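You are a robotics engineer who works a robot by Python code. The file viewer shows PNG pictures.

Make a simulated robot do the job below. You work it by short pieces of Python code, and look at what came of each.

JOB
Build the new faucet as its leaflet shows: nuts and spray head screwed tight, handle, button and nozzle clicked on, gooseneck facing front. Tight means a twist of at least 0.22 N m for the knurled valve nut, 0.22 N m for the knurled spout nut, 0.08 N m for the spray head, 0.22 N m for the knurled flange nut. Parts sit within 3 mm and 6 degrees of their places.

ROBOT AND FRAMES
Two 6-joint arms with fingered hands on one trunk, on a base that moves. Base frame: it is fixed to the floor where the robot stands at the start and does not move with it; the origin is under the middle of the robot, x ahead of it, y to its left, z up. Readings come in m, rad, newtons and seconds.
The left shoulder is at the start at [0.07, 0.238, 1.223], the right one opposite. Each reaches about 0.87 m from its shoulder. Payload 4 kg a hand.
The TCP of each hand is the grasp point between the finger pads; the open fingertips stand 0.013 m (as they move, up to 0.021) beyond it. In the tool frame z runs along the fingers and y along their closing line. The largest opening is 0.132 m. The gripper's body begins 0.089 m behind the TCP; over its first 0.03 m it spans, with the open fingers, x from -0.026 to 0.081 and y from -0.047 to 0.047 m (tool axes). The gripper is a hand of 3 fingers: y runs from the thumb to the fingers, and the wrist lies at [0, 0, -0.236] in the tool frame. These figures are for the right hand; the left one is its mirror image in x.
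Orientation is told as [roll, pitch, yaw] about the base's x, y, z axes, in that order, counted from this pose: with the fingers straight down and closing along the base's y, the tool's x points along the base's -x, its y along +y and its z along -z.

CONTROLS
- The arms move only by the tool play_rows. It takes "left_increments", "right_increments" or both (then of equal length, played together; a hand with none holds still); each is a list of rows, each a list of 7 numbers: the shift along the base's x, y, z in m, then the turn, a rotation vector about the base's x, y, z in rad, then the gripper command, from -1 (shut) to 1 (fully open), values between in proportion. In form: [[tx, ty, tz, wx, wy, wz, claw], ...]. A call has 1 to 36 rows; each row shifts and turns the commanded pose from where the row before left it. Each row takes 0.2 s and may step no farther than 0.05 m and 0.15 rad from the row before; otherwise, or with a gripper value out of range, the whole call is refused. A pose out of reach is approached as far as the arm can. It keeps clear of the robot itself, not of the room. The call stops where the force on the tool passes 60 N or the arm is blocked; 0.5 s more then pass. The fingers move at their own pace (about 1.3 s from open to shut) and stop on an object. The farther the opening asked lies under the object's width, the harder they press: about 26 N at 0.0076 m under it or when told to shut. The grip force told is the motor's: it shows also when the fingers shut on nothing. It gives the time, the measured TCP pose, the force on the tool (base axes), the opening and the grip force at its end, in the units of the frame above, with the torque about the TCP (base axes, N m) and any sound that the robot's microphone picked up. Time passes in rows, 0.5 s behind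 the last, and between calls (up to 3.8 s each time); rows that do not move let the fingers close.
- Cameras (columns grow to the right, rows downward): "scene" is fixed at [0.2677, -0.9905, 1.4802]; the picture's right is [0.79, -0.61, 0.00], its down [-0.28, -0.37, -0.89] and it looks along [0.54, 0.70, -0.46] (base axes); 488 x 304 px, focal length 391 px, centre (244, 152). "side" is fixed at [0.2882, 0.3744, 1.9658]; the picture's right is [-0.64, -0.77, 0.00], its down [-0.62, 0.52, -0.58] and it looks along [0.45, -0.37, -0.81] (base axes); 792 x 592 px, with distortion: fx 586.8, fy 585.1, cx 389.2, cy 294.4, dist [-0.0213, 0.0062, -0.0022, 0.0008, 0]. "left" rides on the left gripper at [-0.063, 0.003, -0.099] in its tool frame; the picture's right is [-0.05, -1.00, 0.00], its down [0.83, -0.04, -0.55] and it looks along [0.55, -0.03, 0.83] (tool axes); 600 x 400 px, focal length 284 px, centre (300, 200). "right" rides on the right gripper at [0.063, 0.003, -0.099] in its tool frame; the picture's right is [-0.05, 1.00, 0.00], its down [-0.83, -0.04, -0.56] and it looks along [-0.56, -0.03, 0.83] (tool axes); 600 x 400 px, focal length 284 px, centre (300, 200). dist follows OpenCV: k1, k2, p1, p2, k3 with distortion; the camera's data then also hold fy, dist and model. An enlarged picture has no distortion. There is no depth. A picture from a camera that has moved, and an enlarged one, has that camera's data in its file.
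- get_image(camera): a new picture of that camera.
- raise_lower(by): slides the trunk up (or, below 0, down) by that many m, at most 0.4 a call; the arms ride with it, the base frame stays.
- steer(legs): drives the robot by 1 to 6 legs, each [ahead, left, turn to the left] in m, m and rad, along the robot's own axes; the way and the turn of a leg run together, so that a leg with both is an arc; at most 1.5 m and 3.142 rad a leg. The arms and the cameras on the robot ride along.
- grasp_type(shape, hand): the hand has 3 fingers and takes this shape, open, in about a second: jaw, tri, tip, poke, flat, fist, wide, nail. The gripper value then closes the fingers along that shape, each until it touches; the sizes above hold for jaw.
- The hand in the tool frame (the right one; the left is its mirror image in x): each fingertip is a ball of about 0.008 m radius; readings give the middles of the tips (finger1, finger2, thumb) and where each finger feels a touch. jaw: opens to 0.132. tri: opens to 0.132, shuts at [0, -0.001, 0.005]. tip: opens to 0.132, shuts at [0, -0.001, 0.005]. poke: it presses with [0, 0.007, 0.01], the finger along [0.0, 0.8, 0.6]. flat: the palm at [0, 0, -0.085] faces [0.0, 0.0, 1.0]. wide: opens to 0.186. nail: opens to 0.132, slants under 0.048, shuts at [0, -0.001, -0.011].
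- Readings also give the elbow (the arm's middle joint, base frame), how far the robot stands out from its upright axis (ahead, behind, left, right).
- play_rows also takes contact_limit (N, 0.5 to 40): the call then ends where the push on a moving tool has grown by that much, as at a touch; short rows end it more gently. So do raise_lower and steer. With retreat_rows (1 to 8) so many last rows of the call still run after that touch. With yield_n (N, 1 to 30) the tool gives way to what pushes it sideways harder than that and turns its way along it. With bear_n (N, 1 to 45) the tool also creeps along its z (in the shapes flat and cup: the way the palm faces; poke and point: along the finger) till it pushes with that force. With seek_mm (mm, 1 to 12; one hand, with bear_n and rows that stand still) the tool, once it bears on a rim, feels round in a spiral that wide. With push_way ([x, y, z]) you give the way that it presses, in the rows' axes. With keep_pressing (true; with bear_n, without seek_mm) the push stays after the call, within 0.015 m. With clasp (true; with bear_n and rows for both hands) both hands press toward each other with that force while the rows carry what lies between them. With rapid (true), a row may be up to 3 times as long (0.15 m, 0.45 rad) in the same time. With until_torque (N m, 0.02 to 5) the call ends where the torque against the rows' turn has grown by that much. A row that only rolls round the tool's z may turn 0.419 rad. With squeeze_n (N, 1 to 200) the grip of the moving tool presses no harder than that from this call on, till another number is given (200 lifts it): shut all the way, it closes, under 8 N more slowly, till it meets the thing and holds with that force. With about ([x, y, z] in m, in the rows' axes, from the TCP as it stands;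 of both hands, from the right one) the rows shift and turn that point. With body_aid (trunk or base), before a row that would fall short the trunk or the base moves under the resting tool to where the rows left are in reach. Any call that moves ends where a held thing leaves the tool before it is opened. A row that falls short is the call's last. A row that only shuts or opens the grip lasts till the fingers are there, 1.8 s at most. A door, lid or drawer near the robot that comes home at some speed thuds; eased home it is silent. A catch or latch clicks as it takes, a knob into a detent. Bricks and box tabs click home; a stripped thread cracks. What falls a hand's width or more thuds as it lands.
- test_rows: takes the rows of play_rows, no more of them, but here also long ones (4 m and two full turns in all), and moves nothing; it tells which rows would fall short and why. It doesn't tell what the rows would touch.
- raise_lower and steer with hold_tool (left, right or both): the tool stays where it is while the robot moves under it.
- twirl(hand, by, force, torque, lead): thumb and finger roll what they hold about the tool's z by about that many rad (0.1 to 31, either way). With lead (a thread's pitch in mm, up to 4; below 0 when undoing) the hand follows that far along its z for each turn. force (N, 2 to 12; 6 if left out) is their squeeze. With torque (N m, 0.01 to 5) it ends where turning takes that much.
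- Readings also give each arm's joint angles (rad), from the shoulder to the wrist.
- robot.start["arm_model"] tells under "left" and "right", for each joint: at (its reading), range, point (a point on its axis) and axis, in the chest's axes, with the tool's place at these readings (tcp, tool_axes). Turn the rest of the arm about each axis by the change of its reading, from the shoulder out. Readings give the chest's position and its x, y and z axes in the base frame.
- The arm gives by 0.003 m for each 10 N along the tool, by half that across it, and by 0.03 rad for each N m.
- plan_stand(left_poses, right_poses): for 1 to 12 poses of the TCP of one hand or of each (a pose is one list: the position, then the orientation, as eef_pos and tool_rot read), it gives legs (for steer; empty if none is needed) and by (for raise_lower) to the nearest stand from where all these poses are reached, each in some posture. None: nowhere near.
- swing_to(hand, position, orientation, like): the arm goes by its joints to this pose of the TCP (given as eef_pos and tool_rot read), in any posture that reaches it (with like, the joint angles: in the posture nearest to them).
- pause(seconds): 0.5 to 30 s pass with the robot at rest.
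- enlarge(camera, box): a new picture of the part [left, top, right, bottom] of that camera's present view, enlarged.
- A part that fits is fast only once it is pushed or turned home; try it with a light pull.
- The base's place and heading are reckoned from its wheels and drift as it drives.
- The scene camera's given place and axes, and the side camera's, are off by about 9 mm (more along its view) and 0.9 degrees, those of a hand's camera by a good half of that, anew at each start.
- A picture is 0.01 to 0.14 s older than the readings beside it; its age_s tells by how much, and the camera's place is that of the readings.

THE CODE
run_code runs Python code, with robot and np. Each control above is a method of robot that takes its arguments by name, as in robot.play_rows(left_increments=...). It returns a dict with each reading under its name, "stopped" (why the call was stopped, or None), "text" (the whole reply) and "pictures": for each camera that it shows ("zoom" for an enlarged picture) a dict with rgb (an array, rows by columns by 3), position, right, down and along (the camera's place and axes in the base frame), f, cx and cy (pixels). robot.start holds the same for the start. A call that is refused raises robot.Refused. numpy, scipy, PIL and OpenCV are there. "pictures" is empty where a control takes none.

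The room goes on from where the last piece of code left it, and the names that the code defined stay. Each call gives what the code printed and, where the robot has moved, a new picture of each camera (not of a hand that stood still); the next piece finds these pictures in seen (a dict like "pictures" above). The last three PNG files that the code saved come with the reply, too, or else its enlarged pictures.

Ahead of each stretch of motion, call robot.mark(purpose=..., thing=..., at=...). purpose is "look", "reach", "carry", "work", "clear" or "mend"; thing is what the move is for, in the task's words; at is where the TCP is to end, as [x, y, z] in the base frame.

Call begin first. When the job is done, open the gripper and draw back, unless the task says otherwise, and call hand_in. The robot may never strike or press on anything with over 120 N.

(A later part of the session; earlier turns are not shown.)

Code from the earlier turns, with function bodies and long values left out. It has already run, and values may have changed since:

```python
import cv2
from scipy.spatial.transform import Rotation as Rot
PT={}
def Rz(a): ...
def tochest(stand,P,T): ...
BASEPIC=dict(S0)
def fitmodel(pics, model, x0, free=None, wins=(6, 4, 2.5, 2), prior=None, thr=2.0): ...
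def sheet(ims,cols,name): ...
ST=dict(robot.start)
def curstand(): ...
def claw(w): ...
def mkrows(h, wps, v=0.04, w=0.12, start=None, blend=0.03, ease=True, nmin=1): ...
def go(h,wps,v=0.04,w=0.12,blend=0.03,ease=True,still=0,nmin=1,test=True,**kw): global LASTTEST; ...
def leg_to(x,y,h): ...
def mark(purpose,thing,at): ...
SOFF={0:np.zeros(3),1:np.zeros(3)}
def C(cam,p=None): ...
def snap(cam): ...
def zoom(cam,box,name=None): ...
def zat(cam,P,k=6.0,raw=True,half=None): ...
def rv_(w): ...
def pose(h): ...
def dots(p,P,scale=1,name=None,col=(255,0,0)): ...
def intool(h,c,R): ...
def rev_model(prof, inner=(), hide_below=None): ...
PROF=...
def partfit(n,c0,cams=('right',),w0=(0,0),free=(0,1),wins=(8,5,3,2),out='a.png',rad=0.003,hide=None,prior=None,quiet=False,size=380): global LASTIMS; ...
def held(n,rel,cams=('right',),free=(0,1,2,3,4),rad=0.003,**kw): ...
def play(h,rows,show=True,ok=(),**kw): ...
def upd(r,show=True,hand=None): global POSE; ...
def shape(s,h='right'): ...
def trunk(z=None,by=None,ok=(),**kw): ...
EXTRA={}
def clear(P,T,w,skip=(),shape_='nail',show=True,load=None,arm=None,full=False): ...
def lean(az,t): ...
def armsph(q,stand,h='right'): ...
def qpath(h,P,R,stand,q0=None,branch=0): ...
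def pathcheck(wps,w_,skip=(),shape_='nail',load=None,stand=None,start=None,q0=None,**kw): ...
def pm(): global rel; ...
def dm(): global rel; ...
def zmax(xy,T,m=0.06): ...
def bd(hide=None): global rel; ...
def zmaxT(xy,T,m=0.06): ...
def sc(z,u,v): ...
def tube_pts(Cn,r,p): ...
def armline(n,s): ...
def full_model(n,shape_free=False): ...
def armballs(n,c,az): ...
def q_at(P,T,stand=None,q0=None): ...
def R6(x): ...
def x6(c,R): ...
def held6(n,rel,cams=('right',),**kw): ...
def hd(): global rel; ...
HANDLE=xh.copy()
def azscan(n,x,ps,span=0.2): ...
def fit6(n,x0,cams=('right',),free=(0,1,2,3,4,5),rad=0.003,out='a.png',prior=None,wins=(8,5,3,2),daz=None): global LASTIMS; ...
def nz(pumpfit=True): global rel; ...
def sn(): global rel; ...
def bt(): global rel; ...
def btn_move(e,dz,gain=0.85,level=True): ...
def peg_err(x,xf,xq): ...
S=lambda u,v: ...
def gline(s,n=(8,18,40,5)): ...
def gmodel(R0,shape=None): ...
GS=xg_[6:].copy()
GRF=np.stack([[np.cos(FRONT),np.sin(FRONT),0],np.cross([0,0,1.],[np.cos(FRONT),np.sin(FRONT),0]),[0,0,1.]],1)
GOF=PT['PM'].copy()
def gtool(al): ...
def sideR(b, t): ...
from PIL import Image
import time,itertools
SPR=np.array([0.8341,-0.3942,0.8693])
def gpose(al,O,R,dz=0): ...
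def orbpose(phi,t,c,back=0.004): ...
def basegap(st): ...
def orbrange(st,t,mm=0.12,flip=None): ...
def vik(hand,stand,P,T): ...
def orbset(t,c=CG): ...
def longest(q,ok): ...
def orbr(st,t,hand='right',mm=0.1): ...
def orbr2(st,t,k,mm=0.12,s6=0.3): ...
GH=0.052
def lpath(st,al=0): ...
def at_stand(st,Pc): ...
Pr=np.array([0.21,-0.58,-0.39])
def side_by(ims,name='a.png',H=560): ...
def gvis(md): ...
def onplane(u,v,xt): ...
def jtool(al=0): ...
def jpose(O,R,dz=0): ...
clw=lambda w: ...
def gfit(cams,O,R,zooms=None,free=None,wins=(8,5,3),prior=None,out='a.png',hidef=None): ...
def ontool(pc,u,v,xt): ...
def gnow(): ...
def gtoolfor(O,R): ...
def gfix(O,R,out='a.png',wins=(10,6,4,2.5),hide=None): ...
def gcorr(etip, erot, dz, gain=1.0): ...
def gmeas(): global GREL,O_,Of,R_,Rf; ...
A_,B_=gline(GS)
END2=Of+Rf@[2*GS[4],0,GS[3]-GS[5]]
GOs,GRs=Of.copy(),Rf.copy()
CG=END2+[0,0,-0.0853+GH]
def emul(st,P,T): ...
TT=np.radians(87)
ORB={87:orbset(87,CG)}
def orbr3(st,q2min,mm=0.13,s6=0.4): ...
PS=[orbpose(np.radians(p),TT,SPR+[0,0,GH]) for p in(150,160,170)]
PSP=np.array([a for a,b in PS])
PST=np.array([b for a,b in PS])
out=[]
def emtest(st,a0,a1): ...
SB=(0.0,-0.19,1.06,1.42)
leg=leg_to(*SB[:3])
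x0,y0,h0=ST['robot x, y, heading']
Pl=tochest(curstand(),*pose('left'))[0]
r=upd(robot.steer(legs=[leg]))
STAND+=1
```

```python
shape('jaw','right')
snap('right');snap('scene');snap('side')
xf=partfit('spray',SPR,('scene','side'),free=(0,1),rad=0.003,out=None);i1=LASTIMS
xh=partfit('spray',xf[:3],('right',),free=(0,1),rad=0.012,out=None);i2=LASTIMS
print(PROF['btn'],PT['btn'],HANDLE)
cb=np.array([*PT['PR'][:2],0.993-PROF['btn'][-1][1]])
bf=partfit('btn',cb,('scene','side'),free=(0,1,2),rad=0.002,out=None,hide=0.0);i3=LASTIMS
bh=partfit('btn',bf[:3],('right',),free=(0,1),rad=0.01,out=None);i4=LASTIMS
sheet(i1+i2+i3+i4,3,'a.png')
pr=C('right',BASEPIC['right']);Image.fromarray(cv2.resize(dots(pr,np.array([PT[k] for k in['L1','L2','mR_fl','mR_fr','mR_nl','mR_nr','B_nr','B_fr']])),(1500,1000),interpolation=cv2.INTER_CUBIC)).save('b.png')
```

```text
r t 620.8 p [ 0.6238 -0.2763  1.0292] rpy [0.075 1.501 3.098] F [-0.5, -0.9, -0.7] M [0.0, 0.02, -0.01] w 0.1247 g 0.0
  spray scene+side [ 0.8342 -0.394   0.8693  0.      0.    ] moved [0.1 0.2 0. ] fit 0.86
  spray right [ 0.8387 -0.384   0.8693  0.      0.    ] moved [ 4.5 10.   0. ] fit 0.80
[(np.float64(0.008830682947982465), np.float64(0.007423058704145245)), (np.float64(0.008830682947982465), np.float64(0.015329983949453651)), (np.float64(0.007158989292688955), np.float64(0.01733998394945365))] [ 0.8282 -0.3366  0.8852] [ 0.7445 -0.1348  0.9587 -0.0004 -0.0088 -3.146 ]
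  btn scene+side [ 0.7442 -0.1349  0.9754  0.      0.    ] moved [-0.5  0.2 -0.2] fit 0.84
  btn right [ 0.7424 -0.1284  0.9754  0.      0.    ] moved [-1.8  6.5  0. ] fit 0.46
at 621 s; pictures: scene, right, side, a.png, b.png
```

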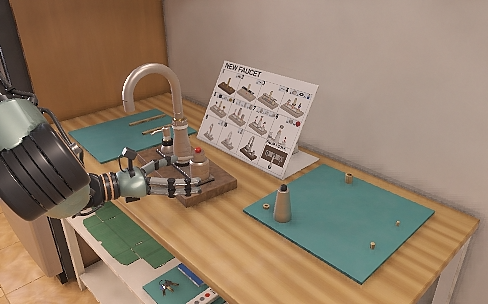

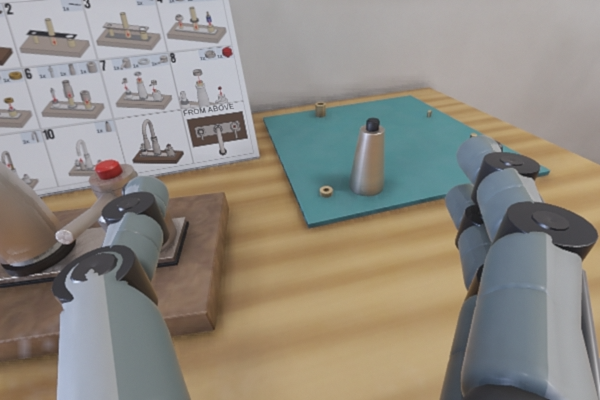

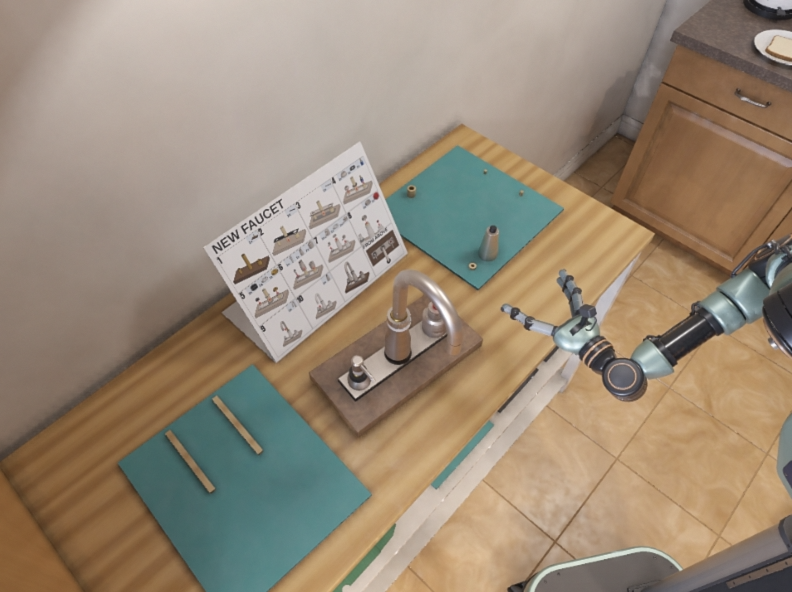

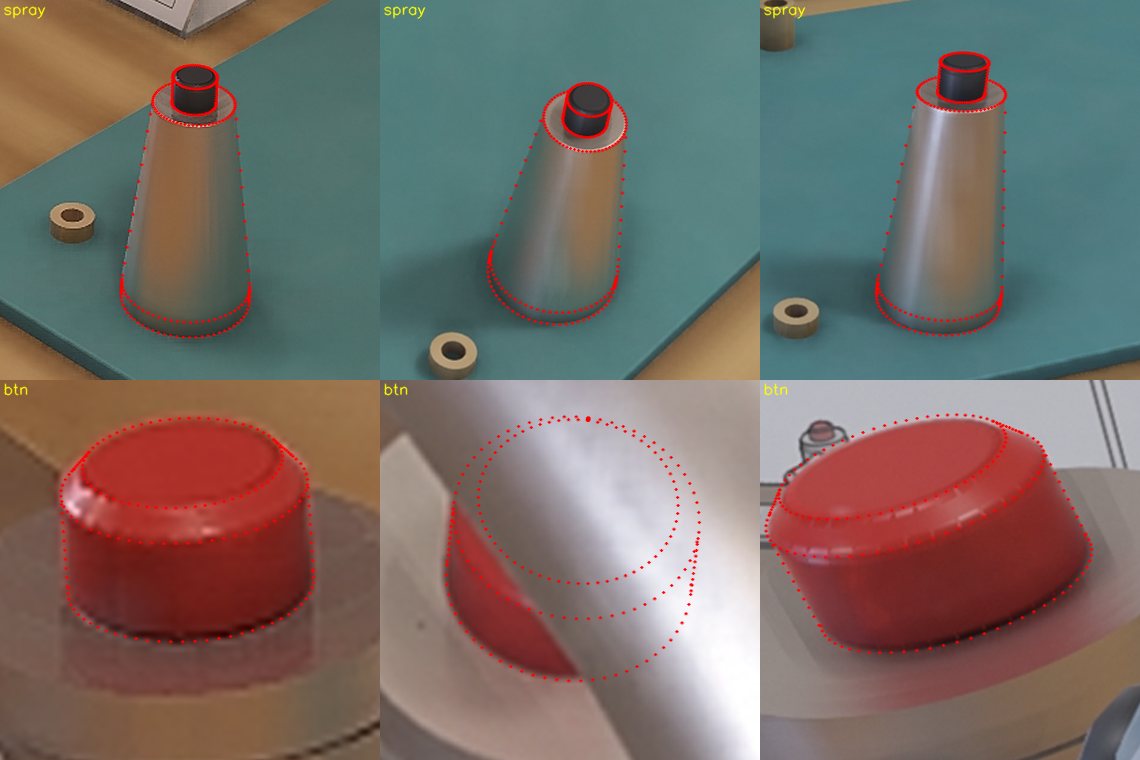

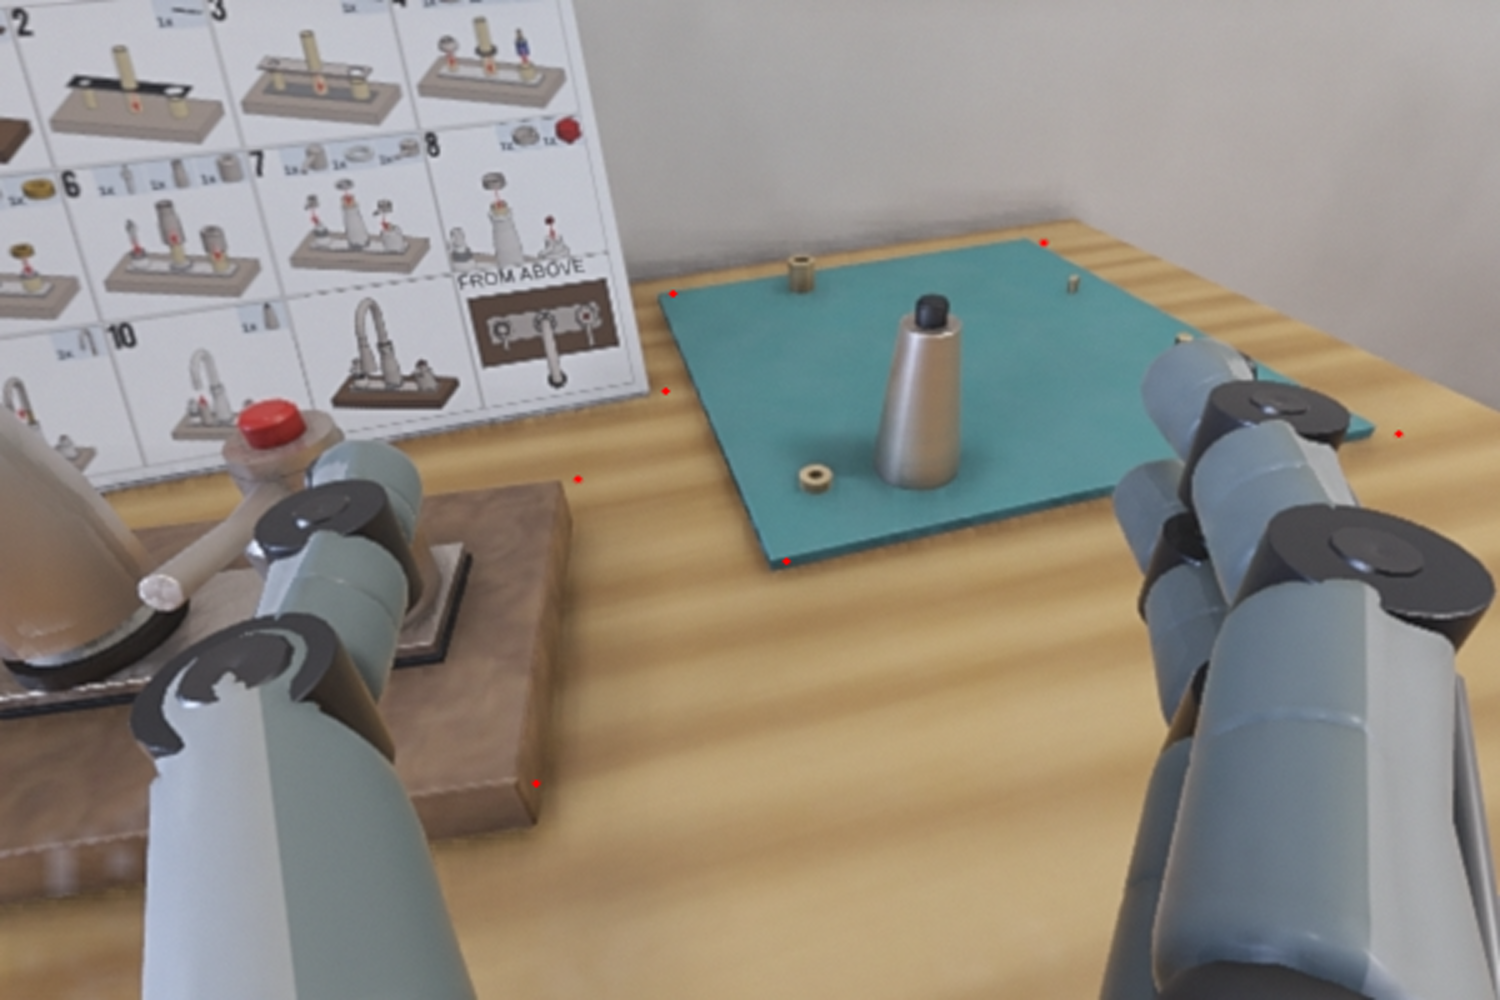

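```python
SPH=xh[:3].copy()
p,T=pose('right');off=np.array([0.001,0.005,0])
z1=zat('scene',p-T[:,2]*0.15-off,half=.12);q1=C(z1)
pts=np.array([p-off-T[:,2]*s+[0,0,-d] for s in np.arange(0,.33,.02) for d in(0,.04,.06,.08)])
Image.fromarray(cv2.resize(dots(q1,pts),None,fx=2.5,fy=2.5,interpolation=cv2.INTER_CUBIC)).save('a.png')
z2=zat('side',p-T[:,2]*0.17-off,half=.15);Image.fromarray(dots(C(z2),pts[::4])).save('b.png')
for t in(80,83,85,87):
    ORB={87:orbset(t,END2+[-.004,.0035,-0.0853+0.057])};print(t,orbr3(curstand(),-0.1,mm=0.1,s6=0.3))
```

```text
80 (100, 135, 235)
83 (105, 135, 240)
85 (110, 135, 245)
87 (180, 135, 315)
at 621 s; pictures: a.png, b.png
```

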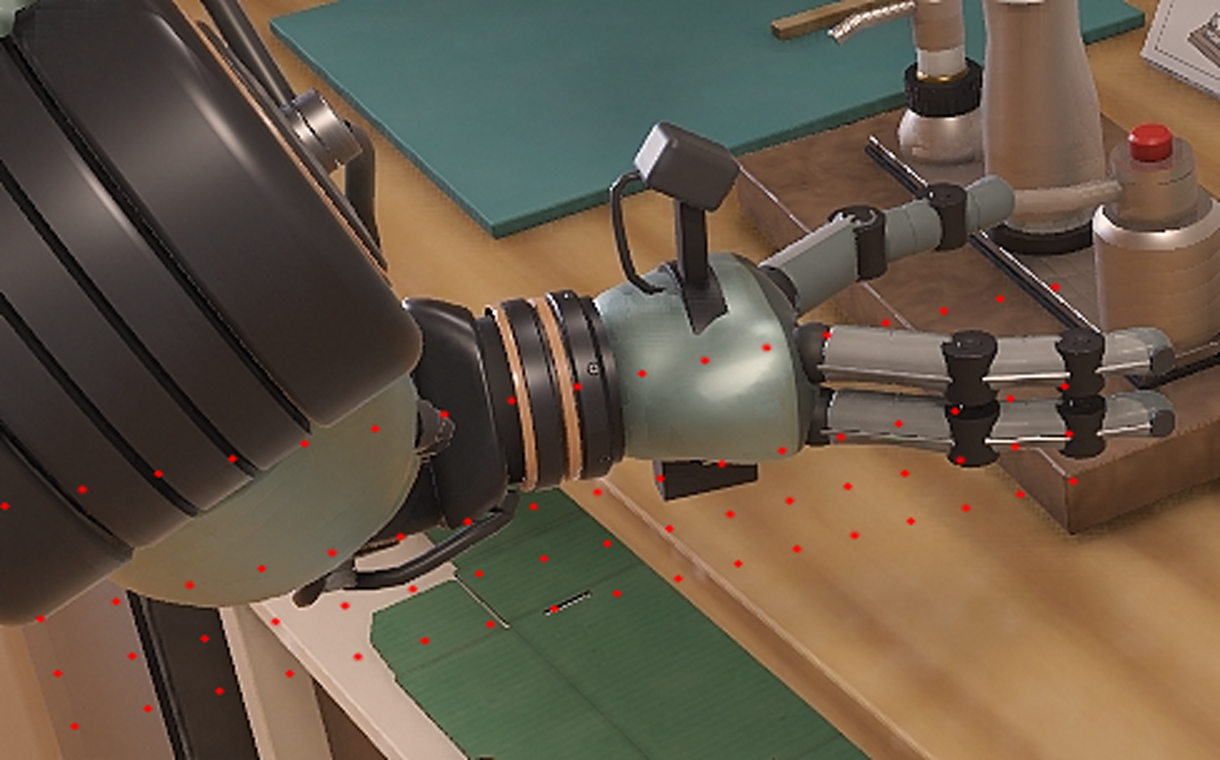

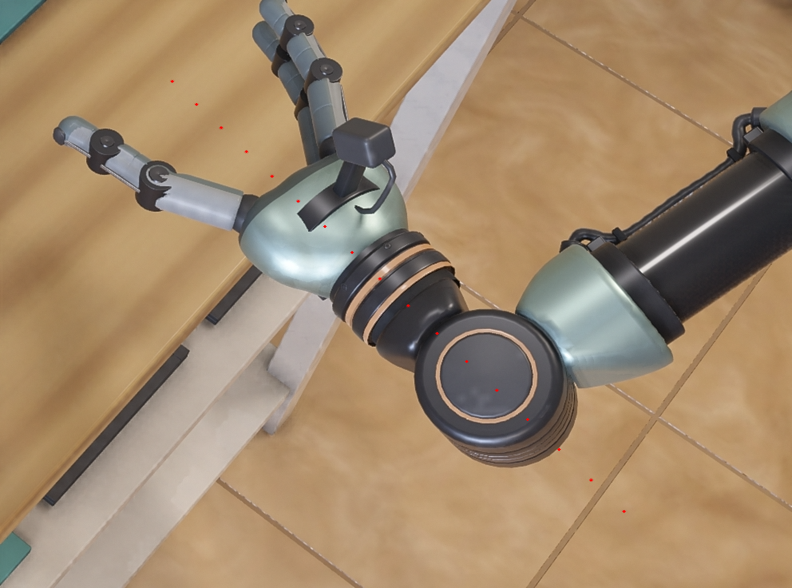

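```python
TT=np.radians(88);GH=0.057;BK=-0.003
ENDH=END2+[-.004,.0035,0];CG=ENDH+[0,0,-0.0853+GH]
def longtest(W):
    cur=pose('right');rows=[]
    for e in W:
        rows.append([*map(float,e[0]-cur[0]),*map(float,Rot.from_matrix(e[1]@cur[1].T).as_rotvec()),0.0]);cur=e
    return robot.test_rows(right_increments=rows)['text'].split('\n')[0][:300]
PHI0=np.radians(160)
W=[orbpose(PHI0,TT,SPH+[0,0,GH],-0.06),orbpose(PHI0,TT,SPH+[0,0,GH],BK),orbpose(PHI0,TT,SPH+[0,0,GH+.05],BK),orbpose(np.radians(145),TT,CG+[-.01,-.15,-.02],BK),orbpose(np.radians(135),TT,CG+[0,0,-.02],BK)]+[orbpose(np.radians(a),TT,CG,BK) for a in range(135,311,5)][::2]
print(longtest(W))
rows,P,R=mkrows('right',W,v=.04,w=.14,blend=1e-4);Q,m=qpath('right',P,R,curstand());print(m.tolist())
pre=orbpose(PHI0,TT,SPH+[0,0,GH+0.002],-0.035)
wps=[(orbpose(PHI0,TT,SPH+[0,0,GH+0.015],-0.09)[0],pre[1],claw(0.08)),(pre[0],pre[1],claw(0.07))]
EXTRA['GOOSE']=np.c_[GOs+B_@GRs.T,np.full(len(B_),.013)]
_=pathcheck(wps,0.1,shape_='jaw',v=0.035)
mark('reach','spray head',W[1][0])
go('right',wps,v=0.035,w=0.1)
snap('right');xh=partfit('spray',SPH,('right',),free=(0,1,2),rad=0.004)
```

```text
every row is in reach
[0.24, 0.27, 0.34, 0.42, 0.51, 0.63, 0.68, 0.48, 0.65, 0.59, 0.55, 0.55, 0.47, 0.39, 0.33, 0.3, 0.28, 0.28, 0.26, 0.22, 0.18, 0.13, 0.21, 0.32, 0.31, 0.32, 0.34, 0.39, 0.46, 0.47, 0.44, 0.43, 0.41, 0.34, 0.26, 0.2, 0.15, 0.14, 0.19, 0.3, 0.45, 0.53, 0.39, 0.31, 0.29]
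9 rows; margins [0.24, 0.27, 0.32, 0.38, 0.44, 0.52, 0.61, 0.69, 0.69, 0.63] q [-0.36  0.66  0.    0.98  2.05  1.1   0.89] maxdq [0.09 0.02 0.   0.15 0.04 0.08 0.05]
  clear LEVER:89 LEVER:86 LEVER:79 LEVER:79 LEVER:89 PR:85 spray:74 spray:51 spray:34 spray:28
r t 623.2 p [ 0.8068 -0.3719  0.9287] rpy [-0.05   1.533  2.743] F [-0.2, 0.0, 0.0] M [-0.01, 0.0, -0.01] w 0.0709 g 0.1
  spray right [ 0.8411 -0.3832  0.8674  0.      0.    ] moved [ 2.4  0.8 -1.9] fit 0.80
at 623 s; pictures: scene, right, side, a.png
```

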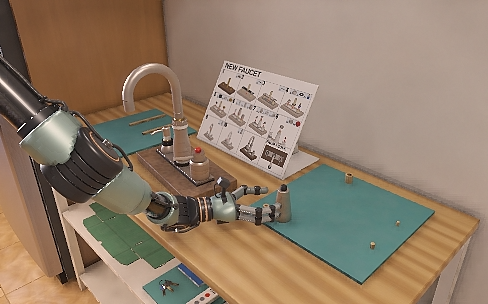

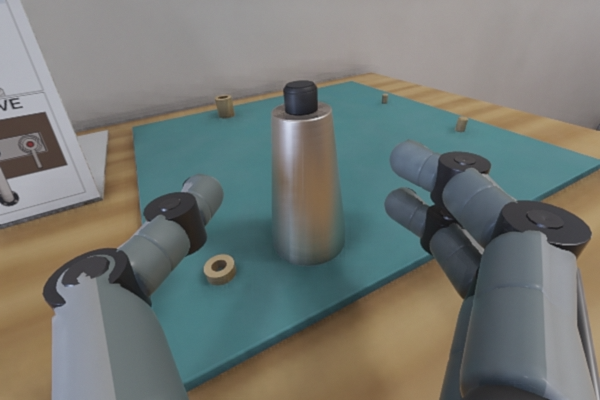

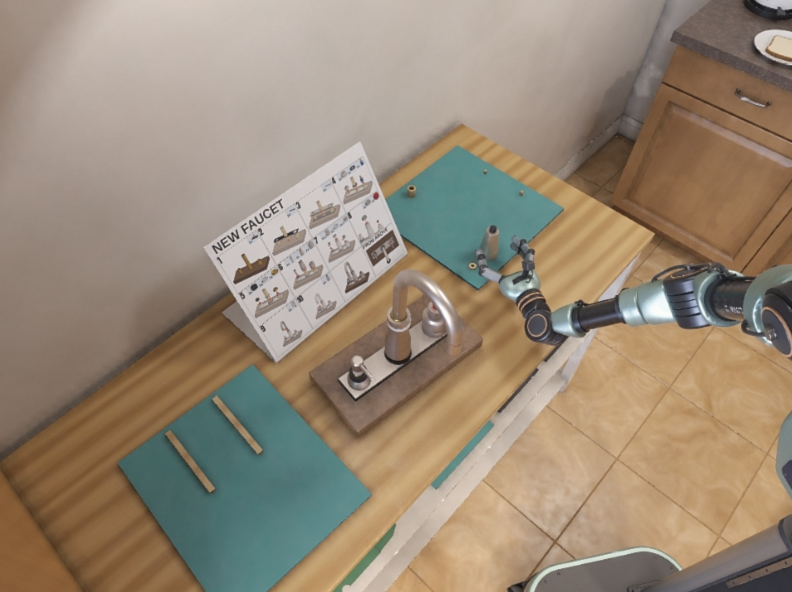

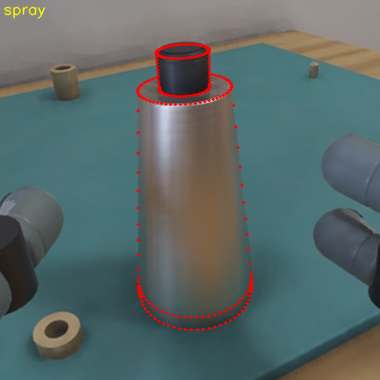

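```python
zA=C(zoom('right',[245,65,365,145]));zB=C(zoom('right',[230,180,380,280]));zC=C(zoom('right',[160,70,460,270]))
sp=lambda x:[(x[5],0.0),(x[5],x[6]),(x[7],x[8]),(x[9],x[8]),(x[9],x[10]-x[11]),(x[9]-x[11],x[10])]
s0=[0.02344,0.0068,0.01456,0.0853,0.00783,0.0970,0.0012]
md=gvis(rev_model(sp))
x,m,fr=fitmodel([zA,zB,zC],md,[0.8395,-0.383,0.8693,0,0,*s0],free=[0,1,5,7,8,9,10],wins=(10,6,4,3));print(x,m,fr)
snap('scene');snap('side')
pf=[C(zat(c,SPR+[0,0,.05],half=.06)) for c in('scene','side')];md2=gvis(rev_model(sp))
x2,m,fr=fitmodel(pf,md2,[*xf[:3],0,0,*s0],free=[0,1,5,7,8,9,10],wins=(5,3,2));print(x2,m,fr)
side_by([dots(p_,md(x,p_)[0]) for p_ in(zA,zB)],'a.png',600)
side_by([dots(p_,md2(x2,p_)[0]) for p_ in pf],'b.png',600)
```

```text
[ 0.8391 -0.3825  0.8693  0.      0.      0.0229  0.0068  0.0143  0.0841  0.0079  0.0976  0.0012] 0.40626537026211285 0.7346491228070176
[ 0.8341 -0.3942  0.8693  0.      0.      0.0235  0.0068  0.0145  0.0853  0.0079  0.0971  0.0012] 0.29707715797622375 0.8214876033057851
at 623 s; pictures: a.png, b.png
```

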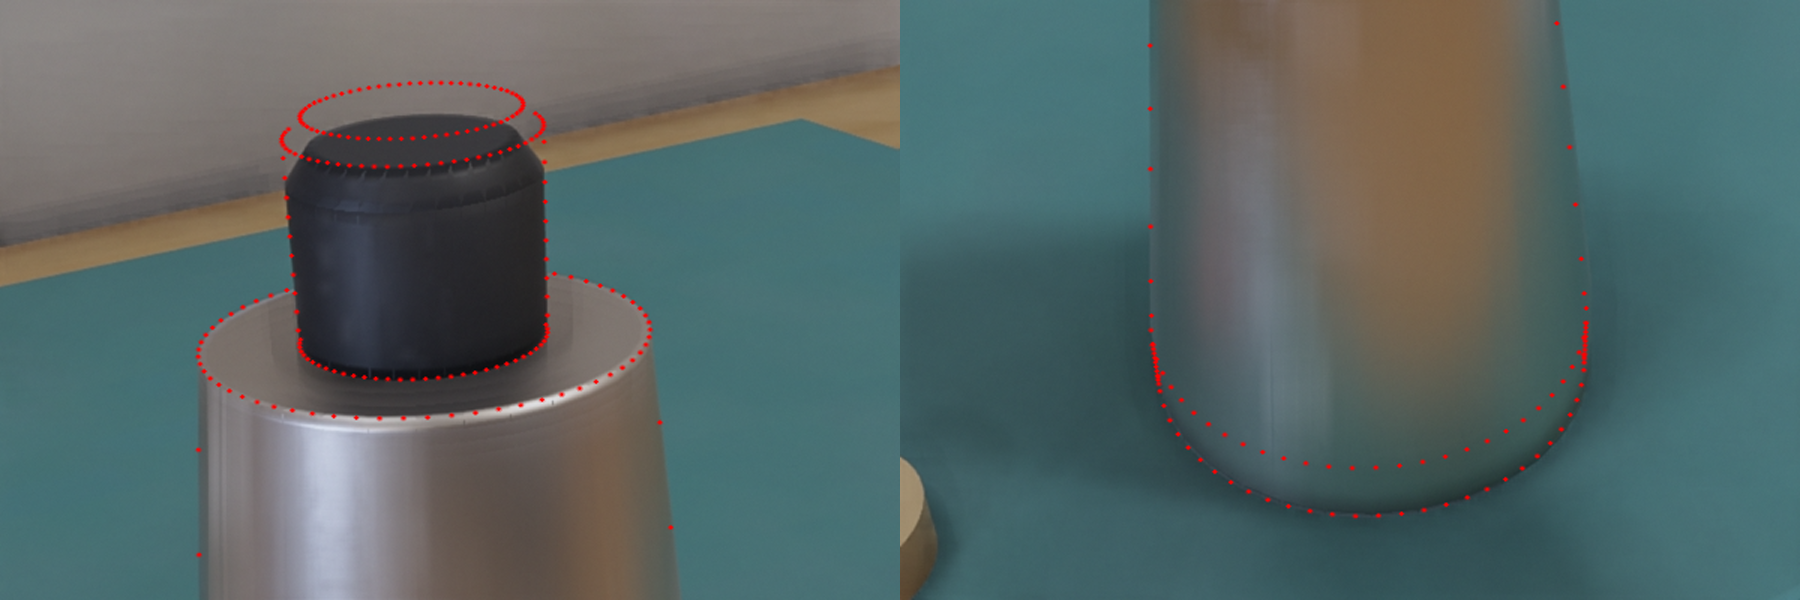

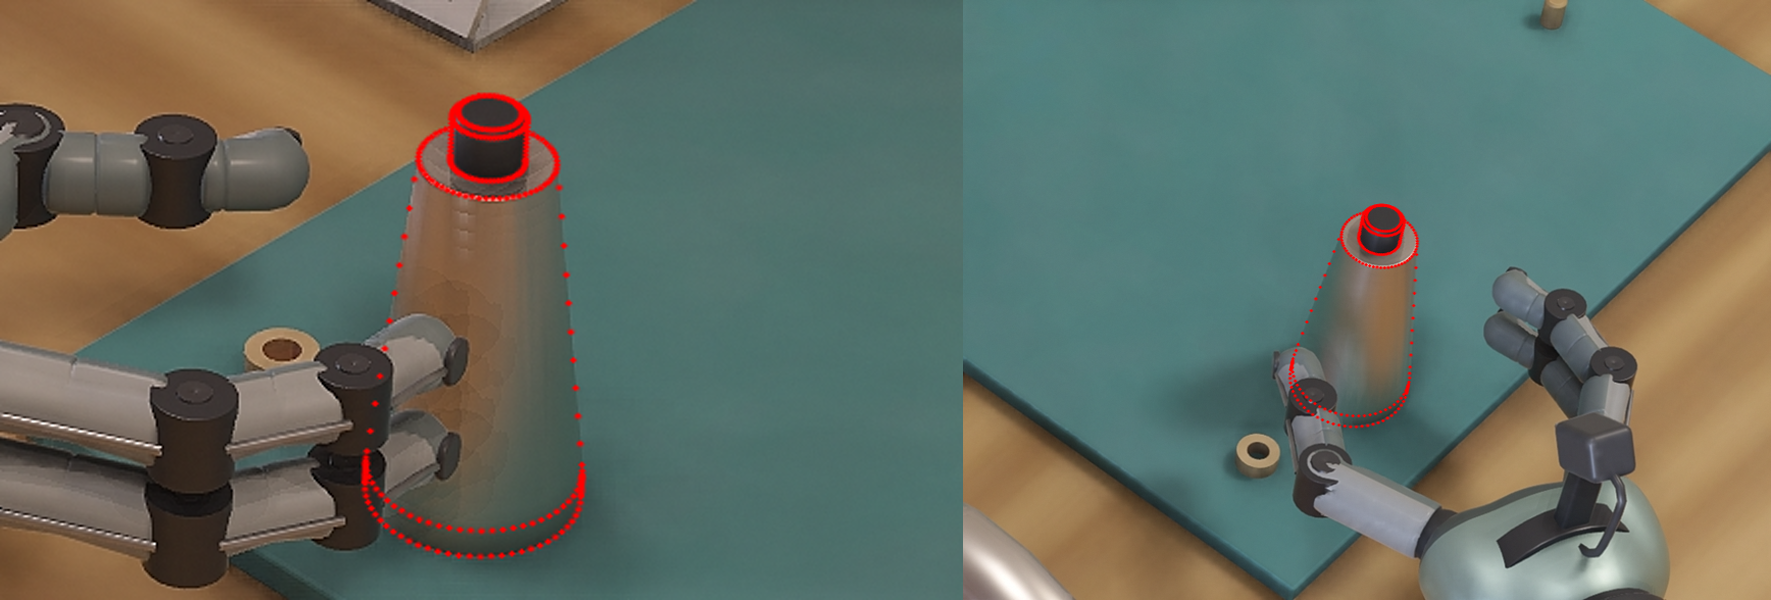

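```python
PROF['spray']=[(0.02345,0.0),(0.02345,0.0068),(0.01452,0.0853),(0.0079,0.0853),(0.0079,0.0949),(0.0063,0.0969)]
xh=partfit('spray',xh[:3],('right',),free=(0,1,2),rad=0,out=None);SPH=xh[:3].copy()
pg_,Tg_=orbpose(PHI0,TT,SPH+[0,0,GH+0.001],BK)
mark('reach','spray head',pg_)
go('right',[(pg_,Tg_,claw(0.052))],v=0.012,w=0.05,still=1)
snap('right');xh=partfit('spray',SPH,('right',),free=(0,1,2),rad=0.002)
p,T=pose('right');print('axis in tool',(xh[:3]+[0,0,GH]-p)@T,ST['right_fingertips'],ST['right_touch'])
```

```text
spray right [ 0.8406 -0.383   0.8677  0.      0.    ] moved [-0.5  0.2  0.4] fit 0.85
r t 624.6 p [ 0.8393 -0.3816  0.9255] rpy [0.03  1.541 2.822] F [0.1, 0.3, 0.9] M [-0.03, 0.02, -0.01] w 0.0512 g 0.0
  spray right [ 0.842  -0.3834  0.8679  0.      0.    ] moved [ 1.3 -0.4  0.2] fit 0.79
axis in tool [-0.0005  0.0008  0.0031] [[0.0123, 0.0343, 0.0052], [-0.0117, 0.0348, 0.005], [0.0002, -0.0346, 0.0045]] None
at 625 s; pictures: scene, right, side, a.png
```

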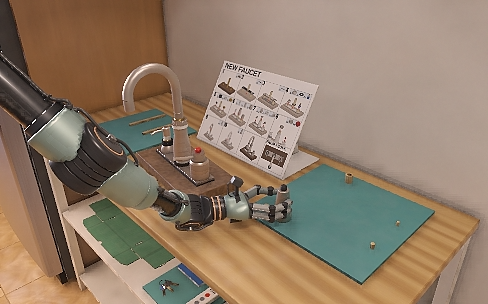

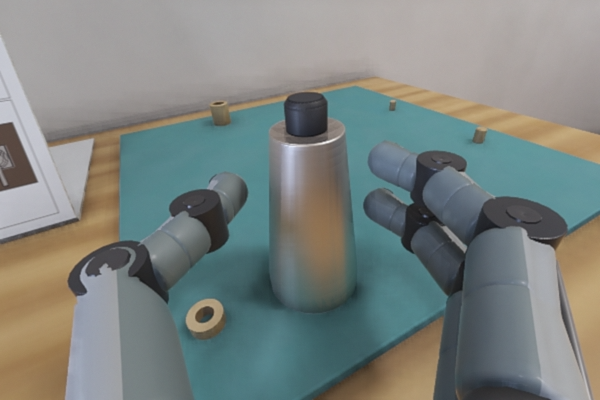

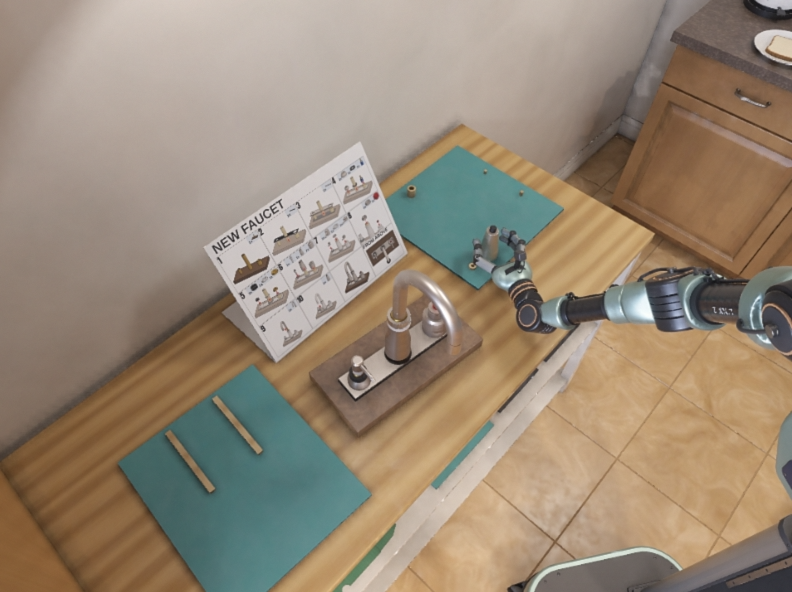

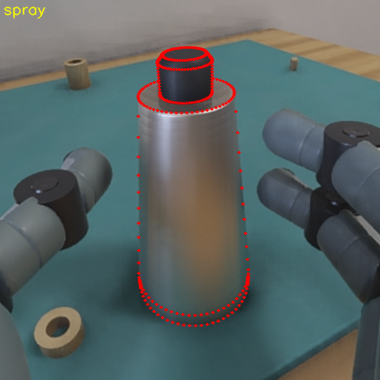

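```python
play('right',[[0,0,0,0,0,0,claw(0.04)],[0,0,0,0,0,0,-1.0],[0,0,0,0,0,0,-1.0]],squeeze_n=22)
print(ST['right_fingertips'],ST['right_touch'])
snap('right');snap('scene');snap('side')
x1=partfit('spray',xh[:3],('right',),free=(0,1,2,3,4),rad=0,out=None);i1=LASTIMS
x2=partfit('spray',xf[:3],('scene','side'),w0=x1[3:5],free=(0,1,2,3,4),rad=0,out=None);sheet(i1+LASTIMS,3,'a.png')
```

```text
r t 626.1 p [ 0.8392 -0.3816  0.9256] rpy [0.031 1.541 2.823] F [0.3, -0.4, -0.1] M [0.01, -0.02, 0.01] w 0.031 g 15.8
[[0.0116, 0.0223, 0.0047], [-0.0123, 0.0251, 0.0053], [-0.0006, -0.0241, 0.0044]] [[0.0112, 0.0163, 0.0045], [-0.0125, 0.0193, 0.0034], [-0.0008, -0.0169, 0.0045]]
  spray right [ 0.8424 -0.3828  0.8681 -0.0074 -0.0066] moved [0.5 0.6 0.2] fit 0.83
  spray scene+side [ 0.8348 -0.3938  0.8698 -0.0011  0.0004] moved [0.7 0.3 0.5] fit 0.75
at 626 s; pictures: scene, right, side, a.png
```

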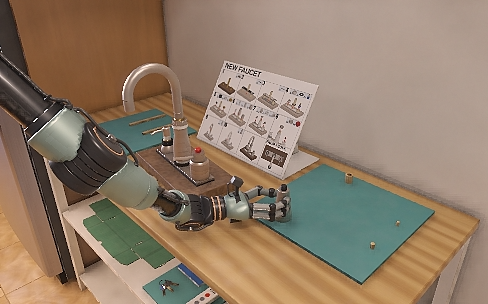

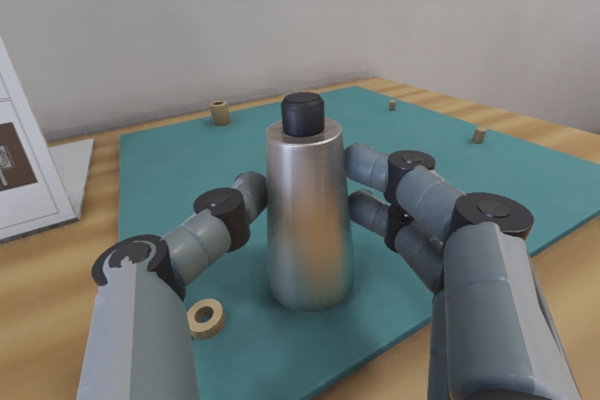

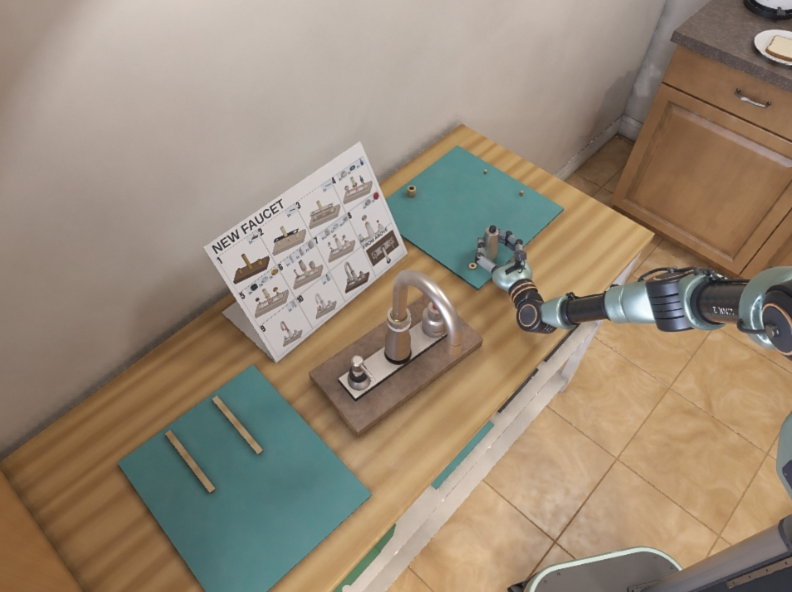

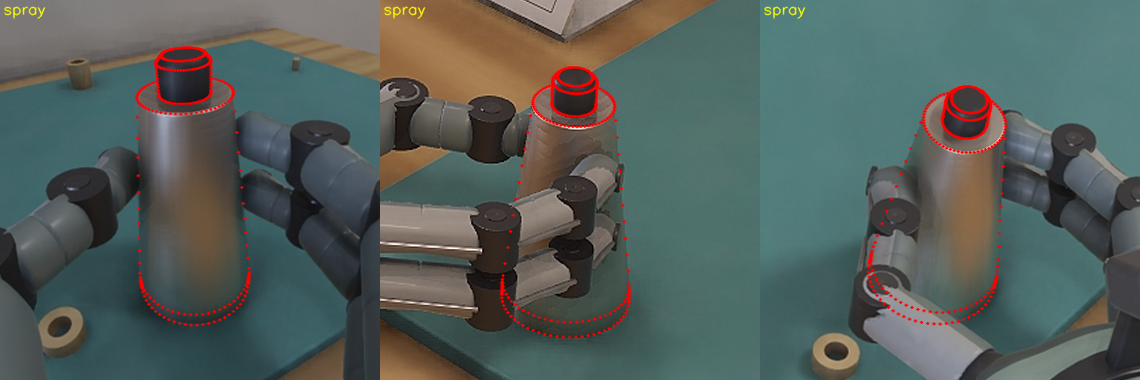

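```python
SREL=intool('right',x1[:3],rv_(np.array([*x2[3:5],0.])))
ENDH=END2+[-.002,.004,-.001]
PHS=np.radians(135)
mark('carry','spray head',ENDH+[0,0,-0.0853+GH])
p,T=pose('right')
go('right',[(p+[0,0,0.022],T)],v=0.012,still=2)
print(ST['right_fingertips'],ST['right_touch'],ST['right_mean force'])
x1,rel=held('spray',SREL,rad=0.001);print(SREL[0],rel[0],SREL[1][:,2],rel[1][:,2])
```

```text
r t 627.5 p [ 0.839  -0.3825  0.9471] rpy [0.07  1.54  2.863] F [0.4, 0.1, -1.6] M [0.0, 0.02, -0.02] w 0.0318 g 21.9
[[0.0116, 0.0223, 0.0047], [-0.0123, 0.0251, 0.0053], [0.0001, -0.0226, 0.0034]] [[0.0104, 0.0172, 0.0044], [-0.0116, 0.0183, 0.0042], [-0.0014, -0.0168, 0.0041]] [0.05, -0.07, -0.93]
  spray right [ 0.8422 -0.384   0.8894 -0.0118 -0.0129] moved [-0.  -0.1 -0.2] fit 0.83
[-0.0573  0.      0.0051] [-0.0575  0.0001  0.0052] [ 0.9996 -0.0003 -0.0297] [ 0.9989 -0.0045 -0.0472]
at 628 s; pictures: scene, right, side, a.png
```

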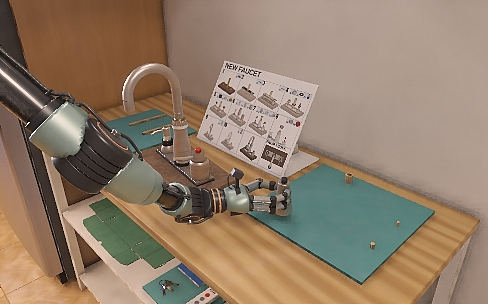

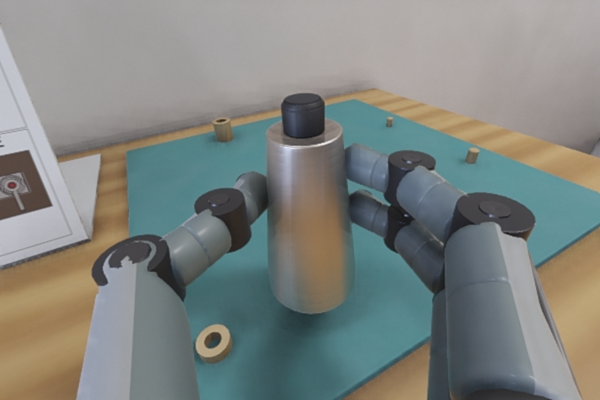

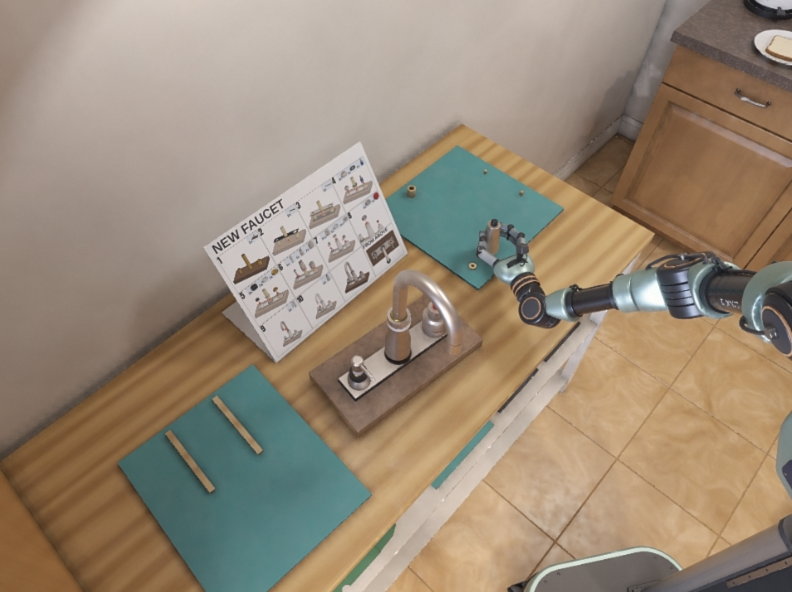

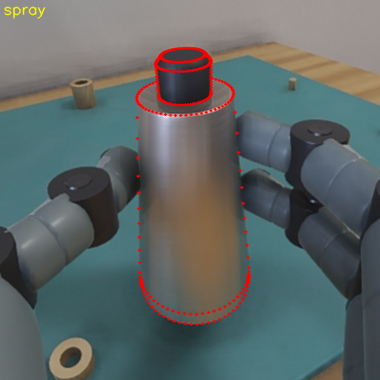

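```python
SREL=rel
def stool(phi,top,axis=np.array([0,0,1.])):
    # tool pose that holds the spray head upright along axis with its shoulder (z=.0853) at top, hand toward phi
    T=sideR(phi-np.pi,TT);a=T@SREL[1][:,2];w=np.cross(a,axis);T=rv_(w/max(np.linalg.norm(w),1e-9)*np.arcsin(np.linalg.norm(w)))@T
    return np.array(top)-T@(SREL[0]+SREL[1][:,2]*0.0853),T
tgt=stool(PHS,ENDH+[0,0,-0.0116-0.009]);print(tgt[0])
p,T=pose('right')
wps=[(p+[-0.04,0.015,0.05],T),stool(np.radians(148),ENDH+[0.015,-0.15,-0.026]),stool(np.radians(139),ENDH+[0.0,-0.04,-0.025]),tgt]
rows,P,R=mkrows('right',wps,v=0.04,w=0.1);Q,m=qpath('right',P,R,curstand());print(m.tolist(),Q[:,1].round(2).tolist())
load=np.array([[*(SREL[0]+SREL[1][:,2]*z),r] for z,r in((.012,.026),(.04,.021),(.07,.018),(.089,.008))])
print([clear(a,b,0.034,('spray',),'jaw',False,load,arm=armsph(q,curstand()),full=True) for a,b,q in zip(P,R.as_matrix(),Q)])
print(robot.test_rows(right_increments=rows)['text'][:200])
```

```text
[ 0.6003 -0.0276  1.0591]
[0.58, 0.68, 0.56, 0.51, 0.52, 0.44, 0.38, 0.34, 0.32, 0.31, 0.3, 0.26, 0.21, 0.16, 0.13] [0.72, 0.76, 0.82, 0.83, 0.78, 0.7, 0.61, 0.5, 0.37, 0.24, 0.14, 0.06, 0.0, -0.03, -0.04]
[('LEVER', np.float64(0.12884575657261332)), ('LEVER', np.float64(0.1266266625463774)), ('LEVER', np.float64(0.12673300630843337)), ('LEVER', np.float64(0.11628205529580796)), ('LEVER', np.float64(0.0909006094136137)), ('LEVER', np.float64(0.07245470600377615)), ('LEVER', np.float64(0.06359333065708654)), ('LEVER', np.float64(0.055796471368315614)), ('LEVER', np.float64(0.050561996554359195)), ('LEVER', np.float64(0.03879756352652798)), ('LEVER', np.float64(0.032589744915174426)), ('GOOSE', np.float64(0.030536773731586475)), ('GOOSE', np.float64(0.02370738423031024)), ('GOOSE', np.float64(0.002412618640787305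)), ('GOOSE', np.float64(-0.0006072970114192836))]
every row is in reach
right fingertips at the last pose, as now bent (base frame): [[0.588, -0.048, 1.073], [0.585, -0.049, 1.049], [0.618, -0.015, 1.061]]
at 628 s; pictures: scene, side
```

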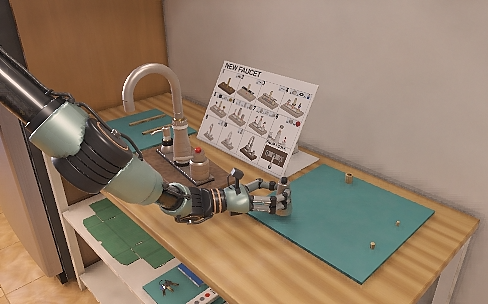

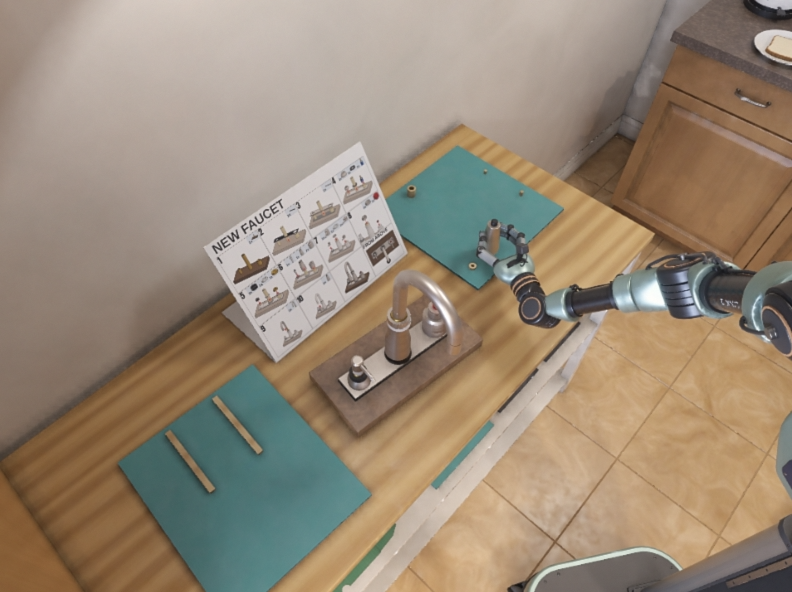

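```python
PHS=np.radians(137);wps[-1]=stool(PHS,ENDH+[0,0,-0.0116-0.009])
go('right',wps,v=0.04,w=0.1,still=1)
print(ST['right_fingertips'],ST['right_touch'],ST['right_joint angles'],ST['chest position'])
snap('right');snap('scene');snap('side')
x1,rel=held('spray',SREL,rad=0.001,out=None);i1=LASTIMS;print(rel[0],rel[1][:,2])
x2,_=held('spray',rel,('scene','side'),rad=0.006,out=None);sheet(i1+LASTIMS,3,'b.png')
Of,Rf,m1,fr1=gfix(GOs,GRs,hide=GOF[2]+0.002,wins=(4,3,2))
print('shoulder-post',((Of-GOF)*1000).round(1),'rot',Rot.from_matrix(Rf@GRF.T).as_rotvec().round(3),round(fr1,2),'end',Of+Rf@[2*GS[4],0,GS[3]-GS[5]])
```

```text
r t 631.3 p [ 0.6001 -0.0291  1.0606] rpy [-0.072  1.52   2.316] F [0.1, 0.2, -0.9] M [-0.01, -0.02, 0.0] w 0.0318 g 22.2
[[0.0116, 0.0223, 0.0047], [-0.0123, 0.0251, 0.0053], [0.0001, -0.0226, 0.0034]] [[0.0113, 0.0175, 0.0044], [-0.0114, 0.0184, 0.0039], [-0.0011, -0.0162, 0.0038]] [0.202, -0.045, 0.0, 1.339, 1.587, 1.845, 0.051] [0.0119, -0.1875, 1.4211]
  spray right [ 0.6021 -0.0308  1.0028 -0.0016 -0.0025] moved [ 0.3 -0.1 -0.1] fit 0.85
[-0.0576  0.      0.0055] [ 0.9986 -0.0031 -0.0533]
  spray scene+side [ 0.5986 -0.0358  1.0036  0.0043  0.009 ] moved [-3.5 -5.1  0.7] fit 0.76
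shoulder-post [-0.6  0.4  0.4] rot [ 0.003 -0.022  0.013] 0.87 end [ 0.6041 -0.0333  1.1083]
at 631 s; pictures: scene, right, side, b.png, a.png
```

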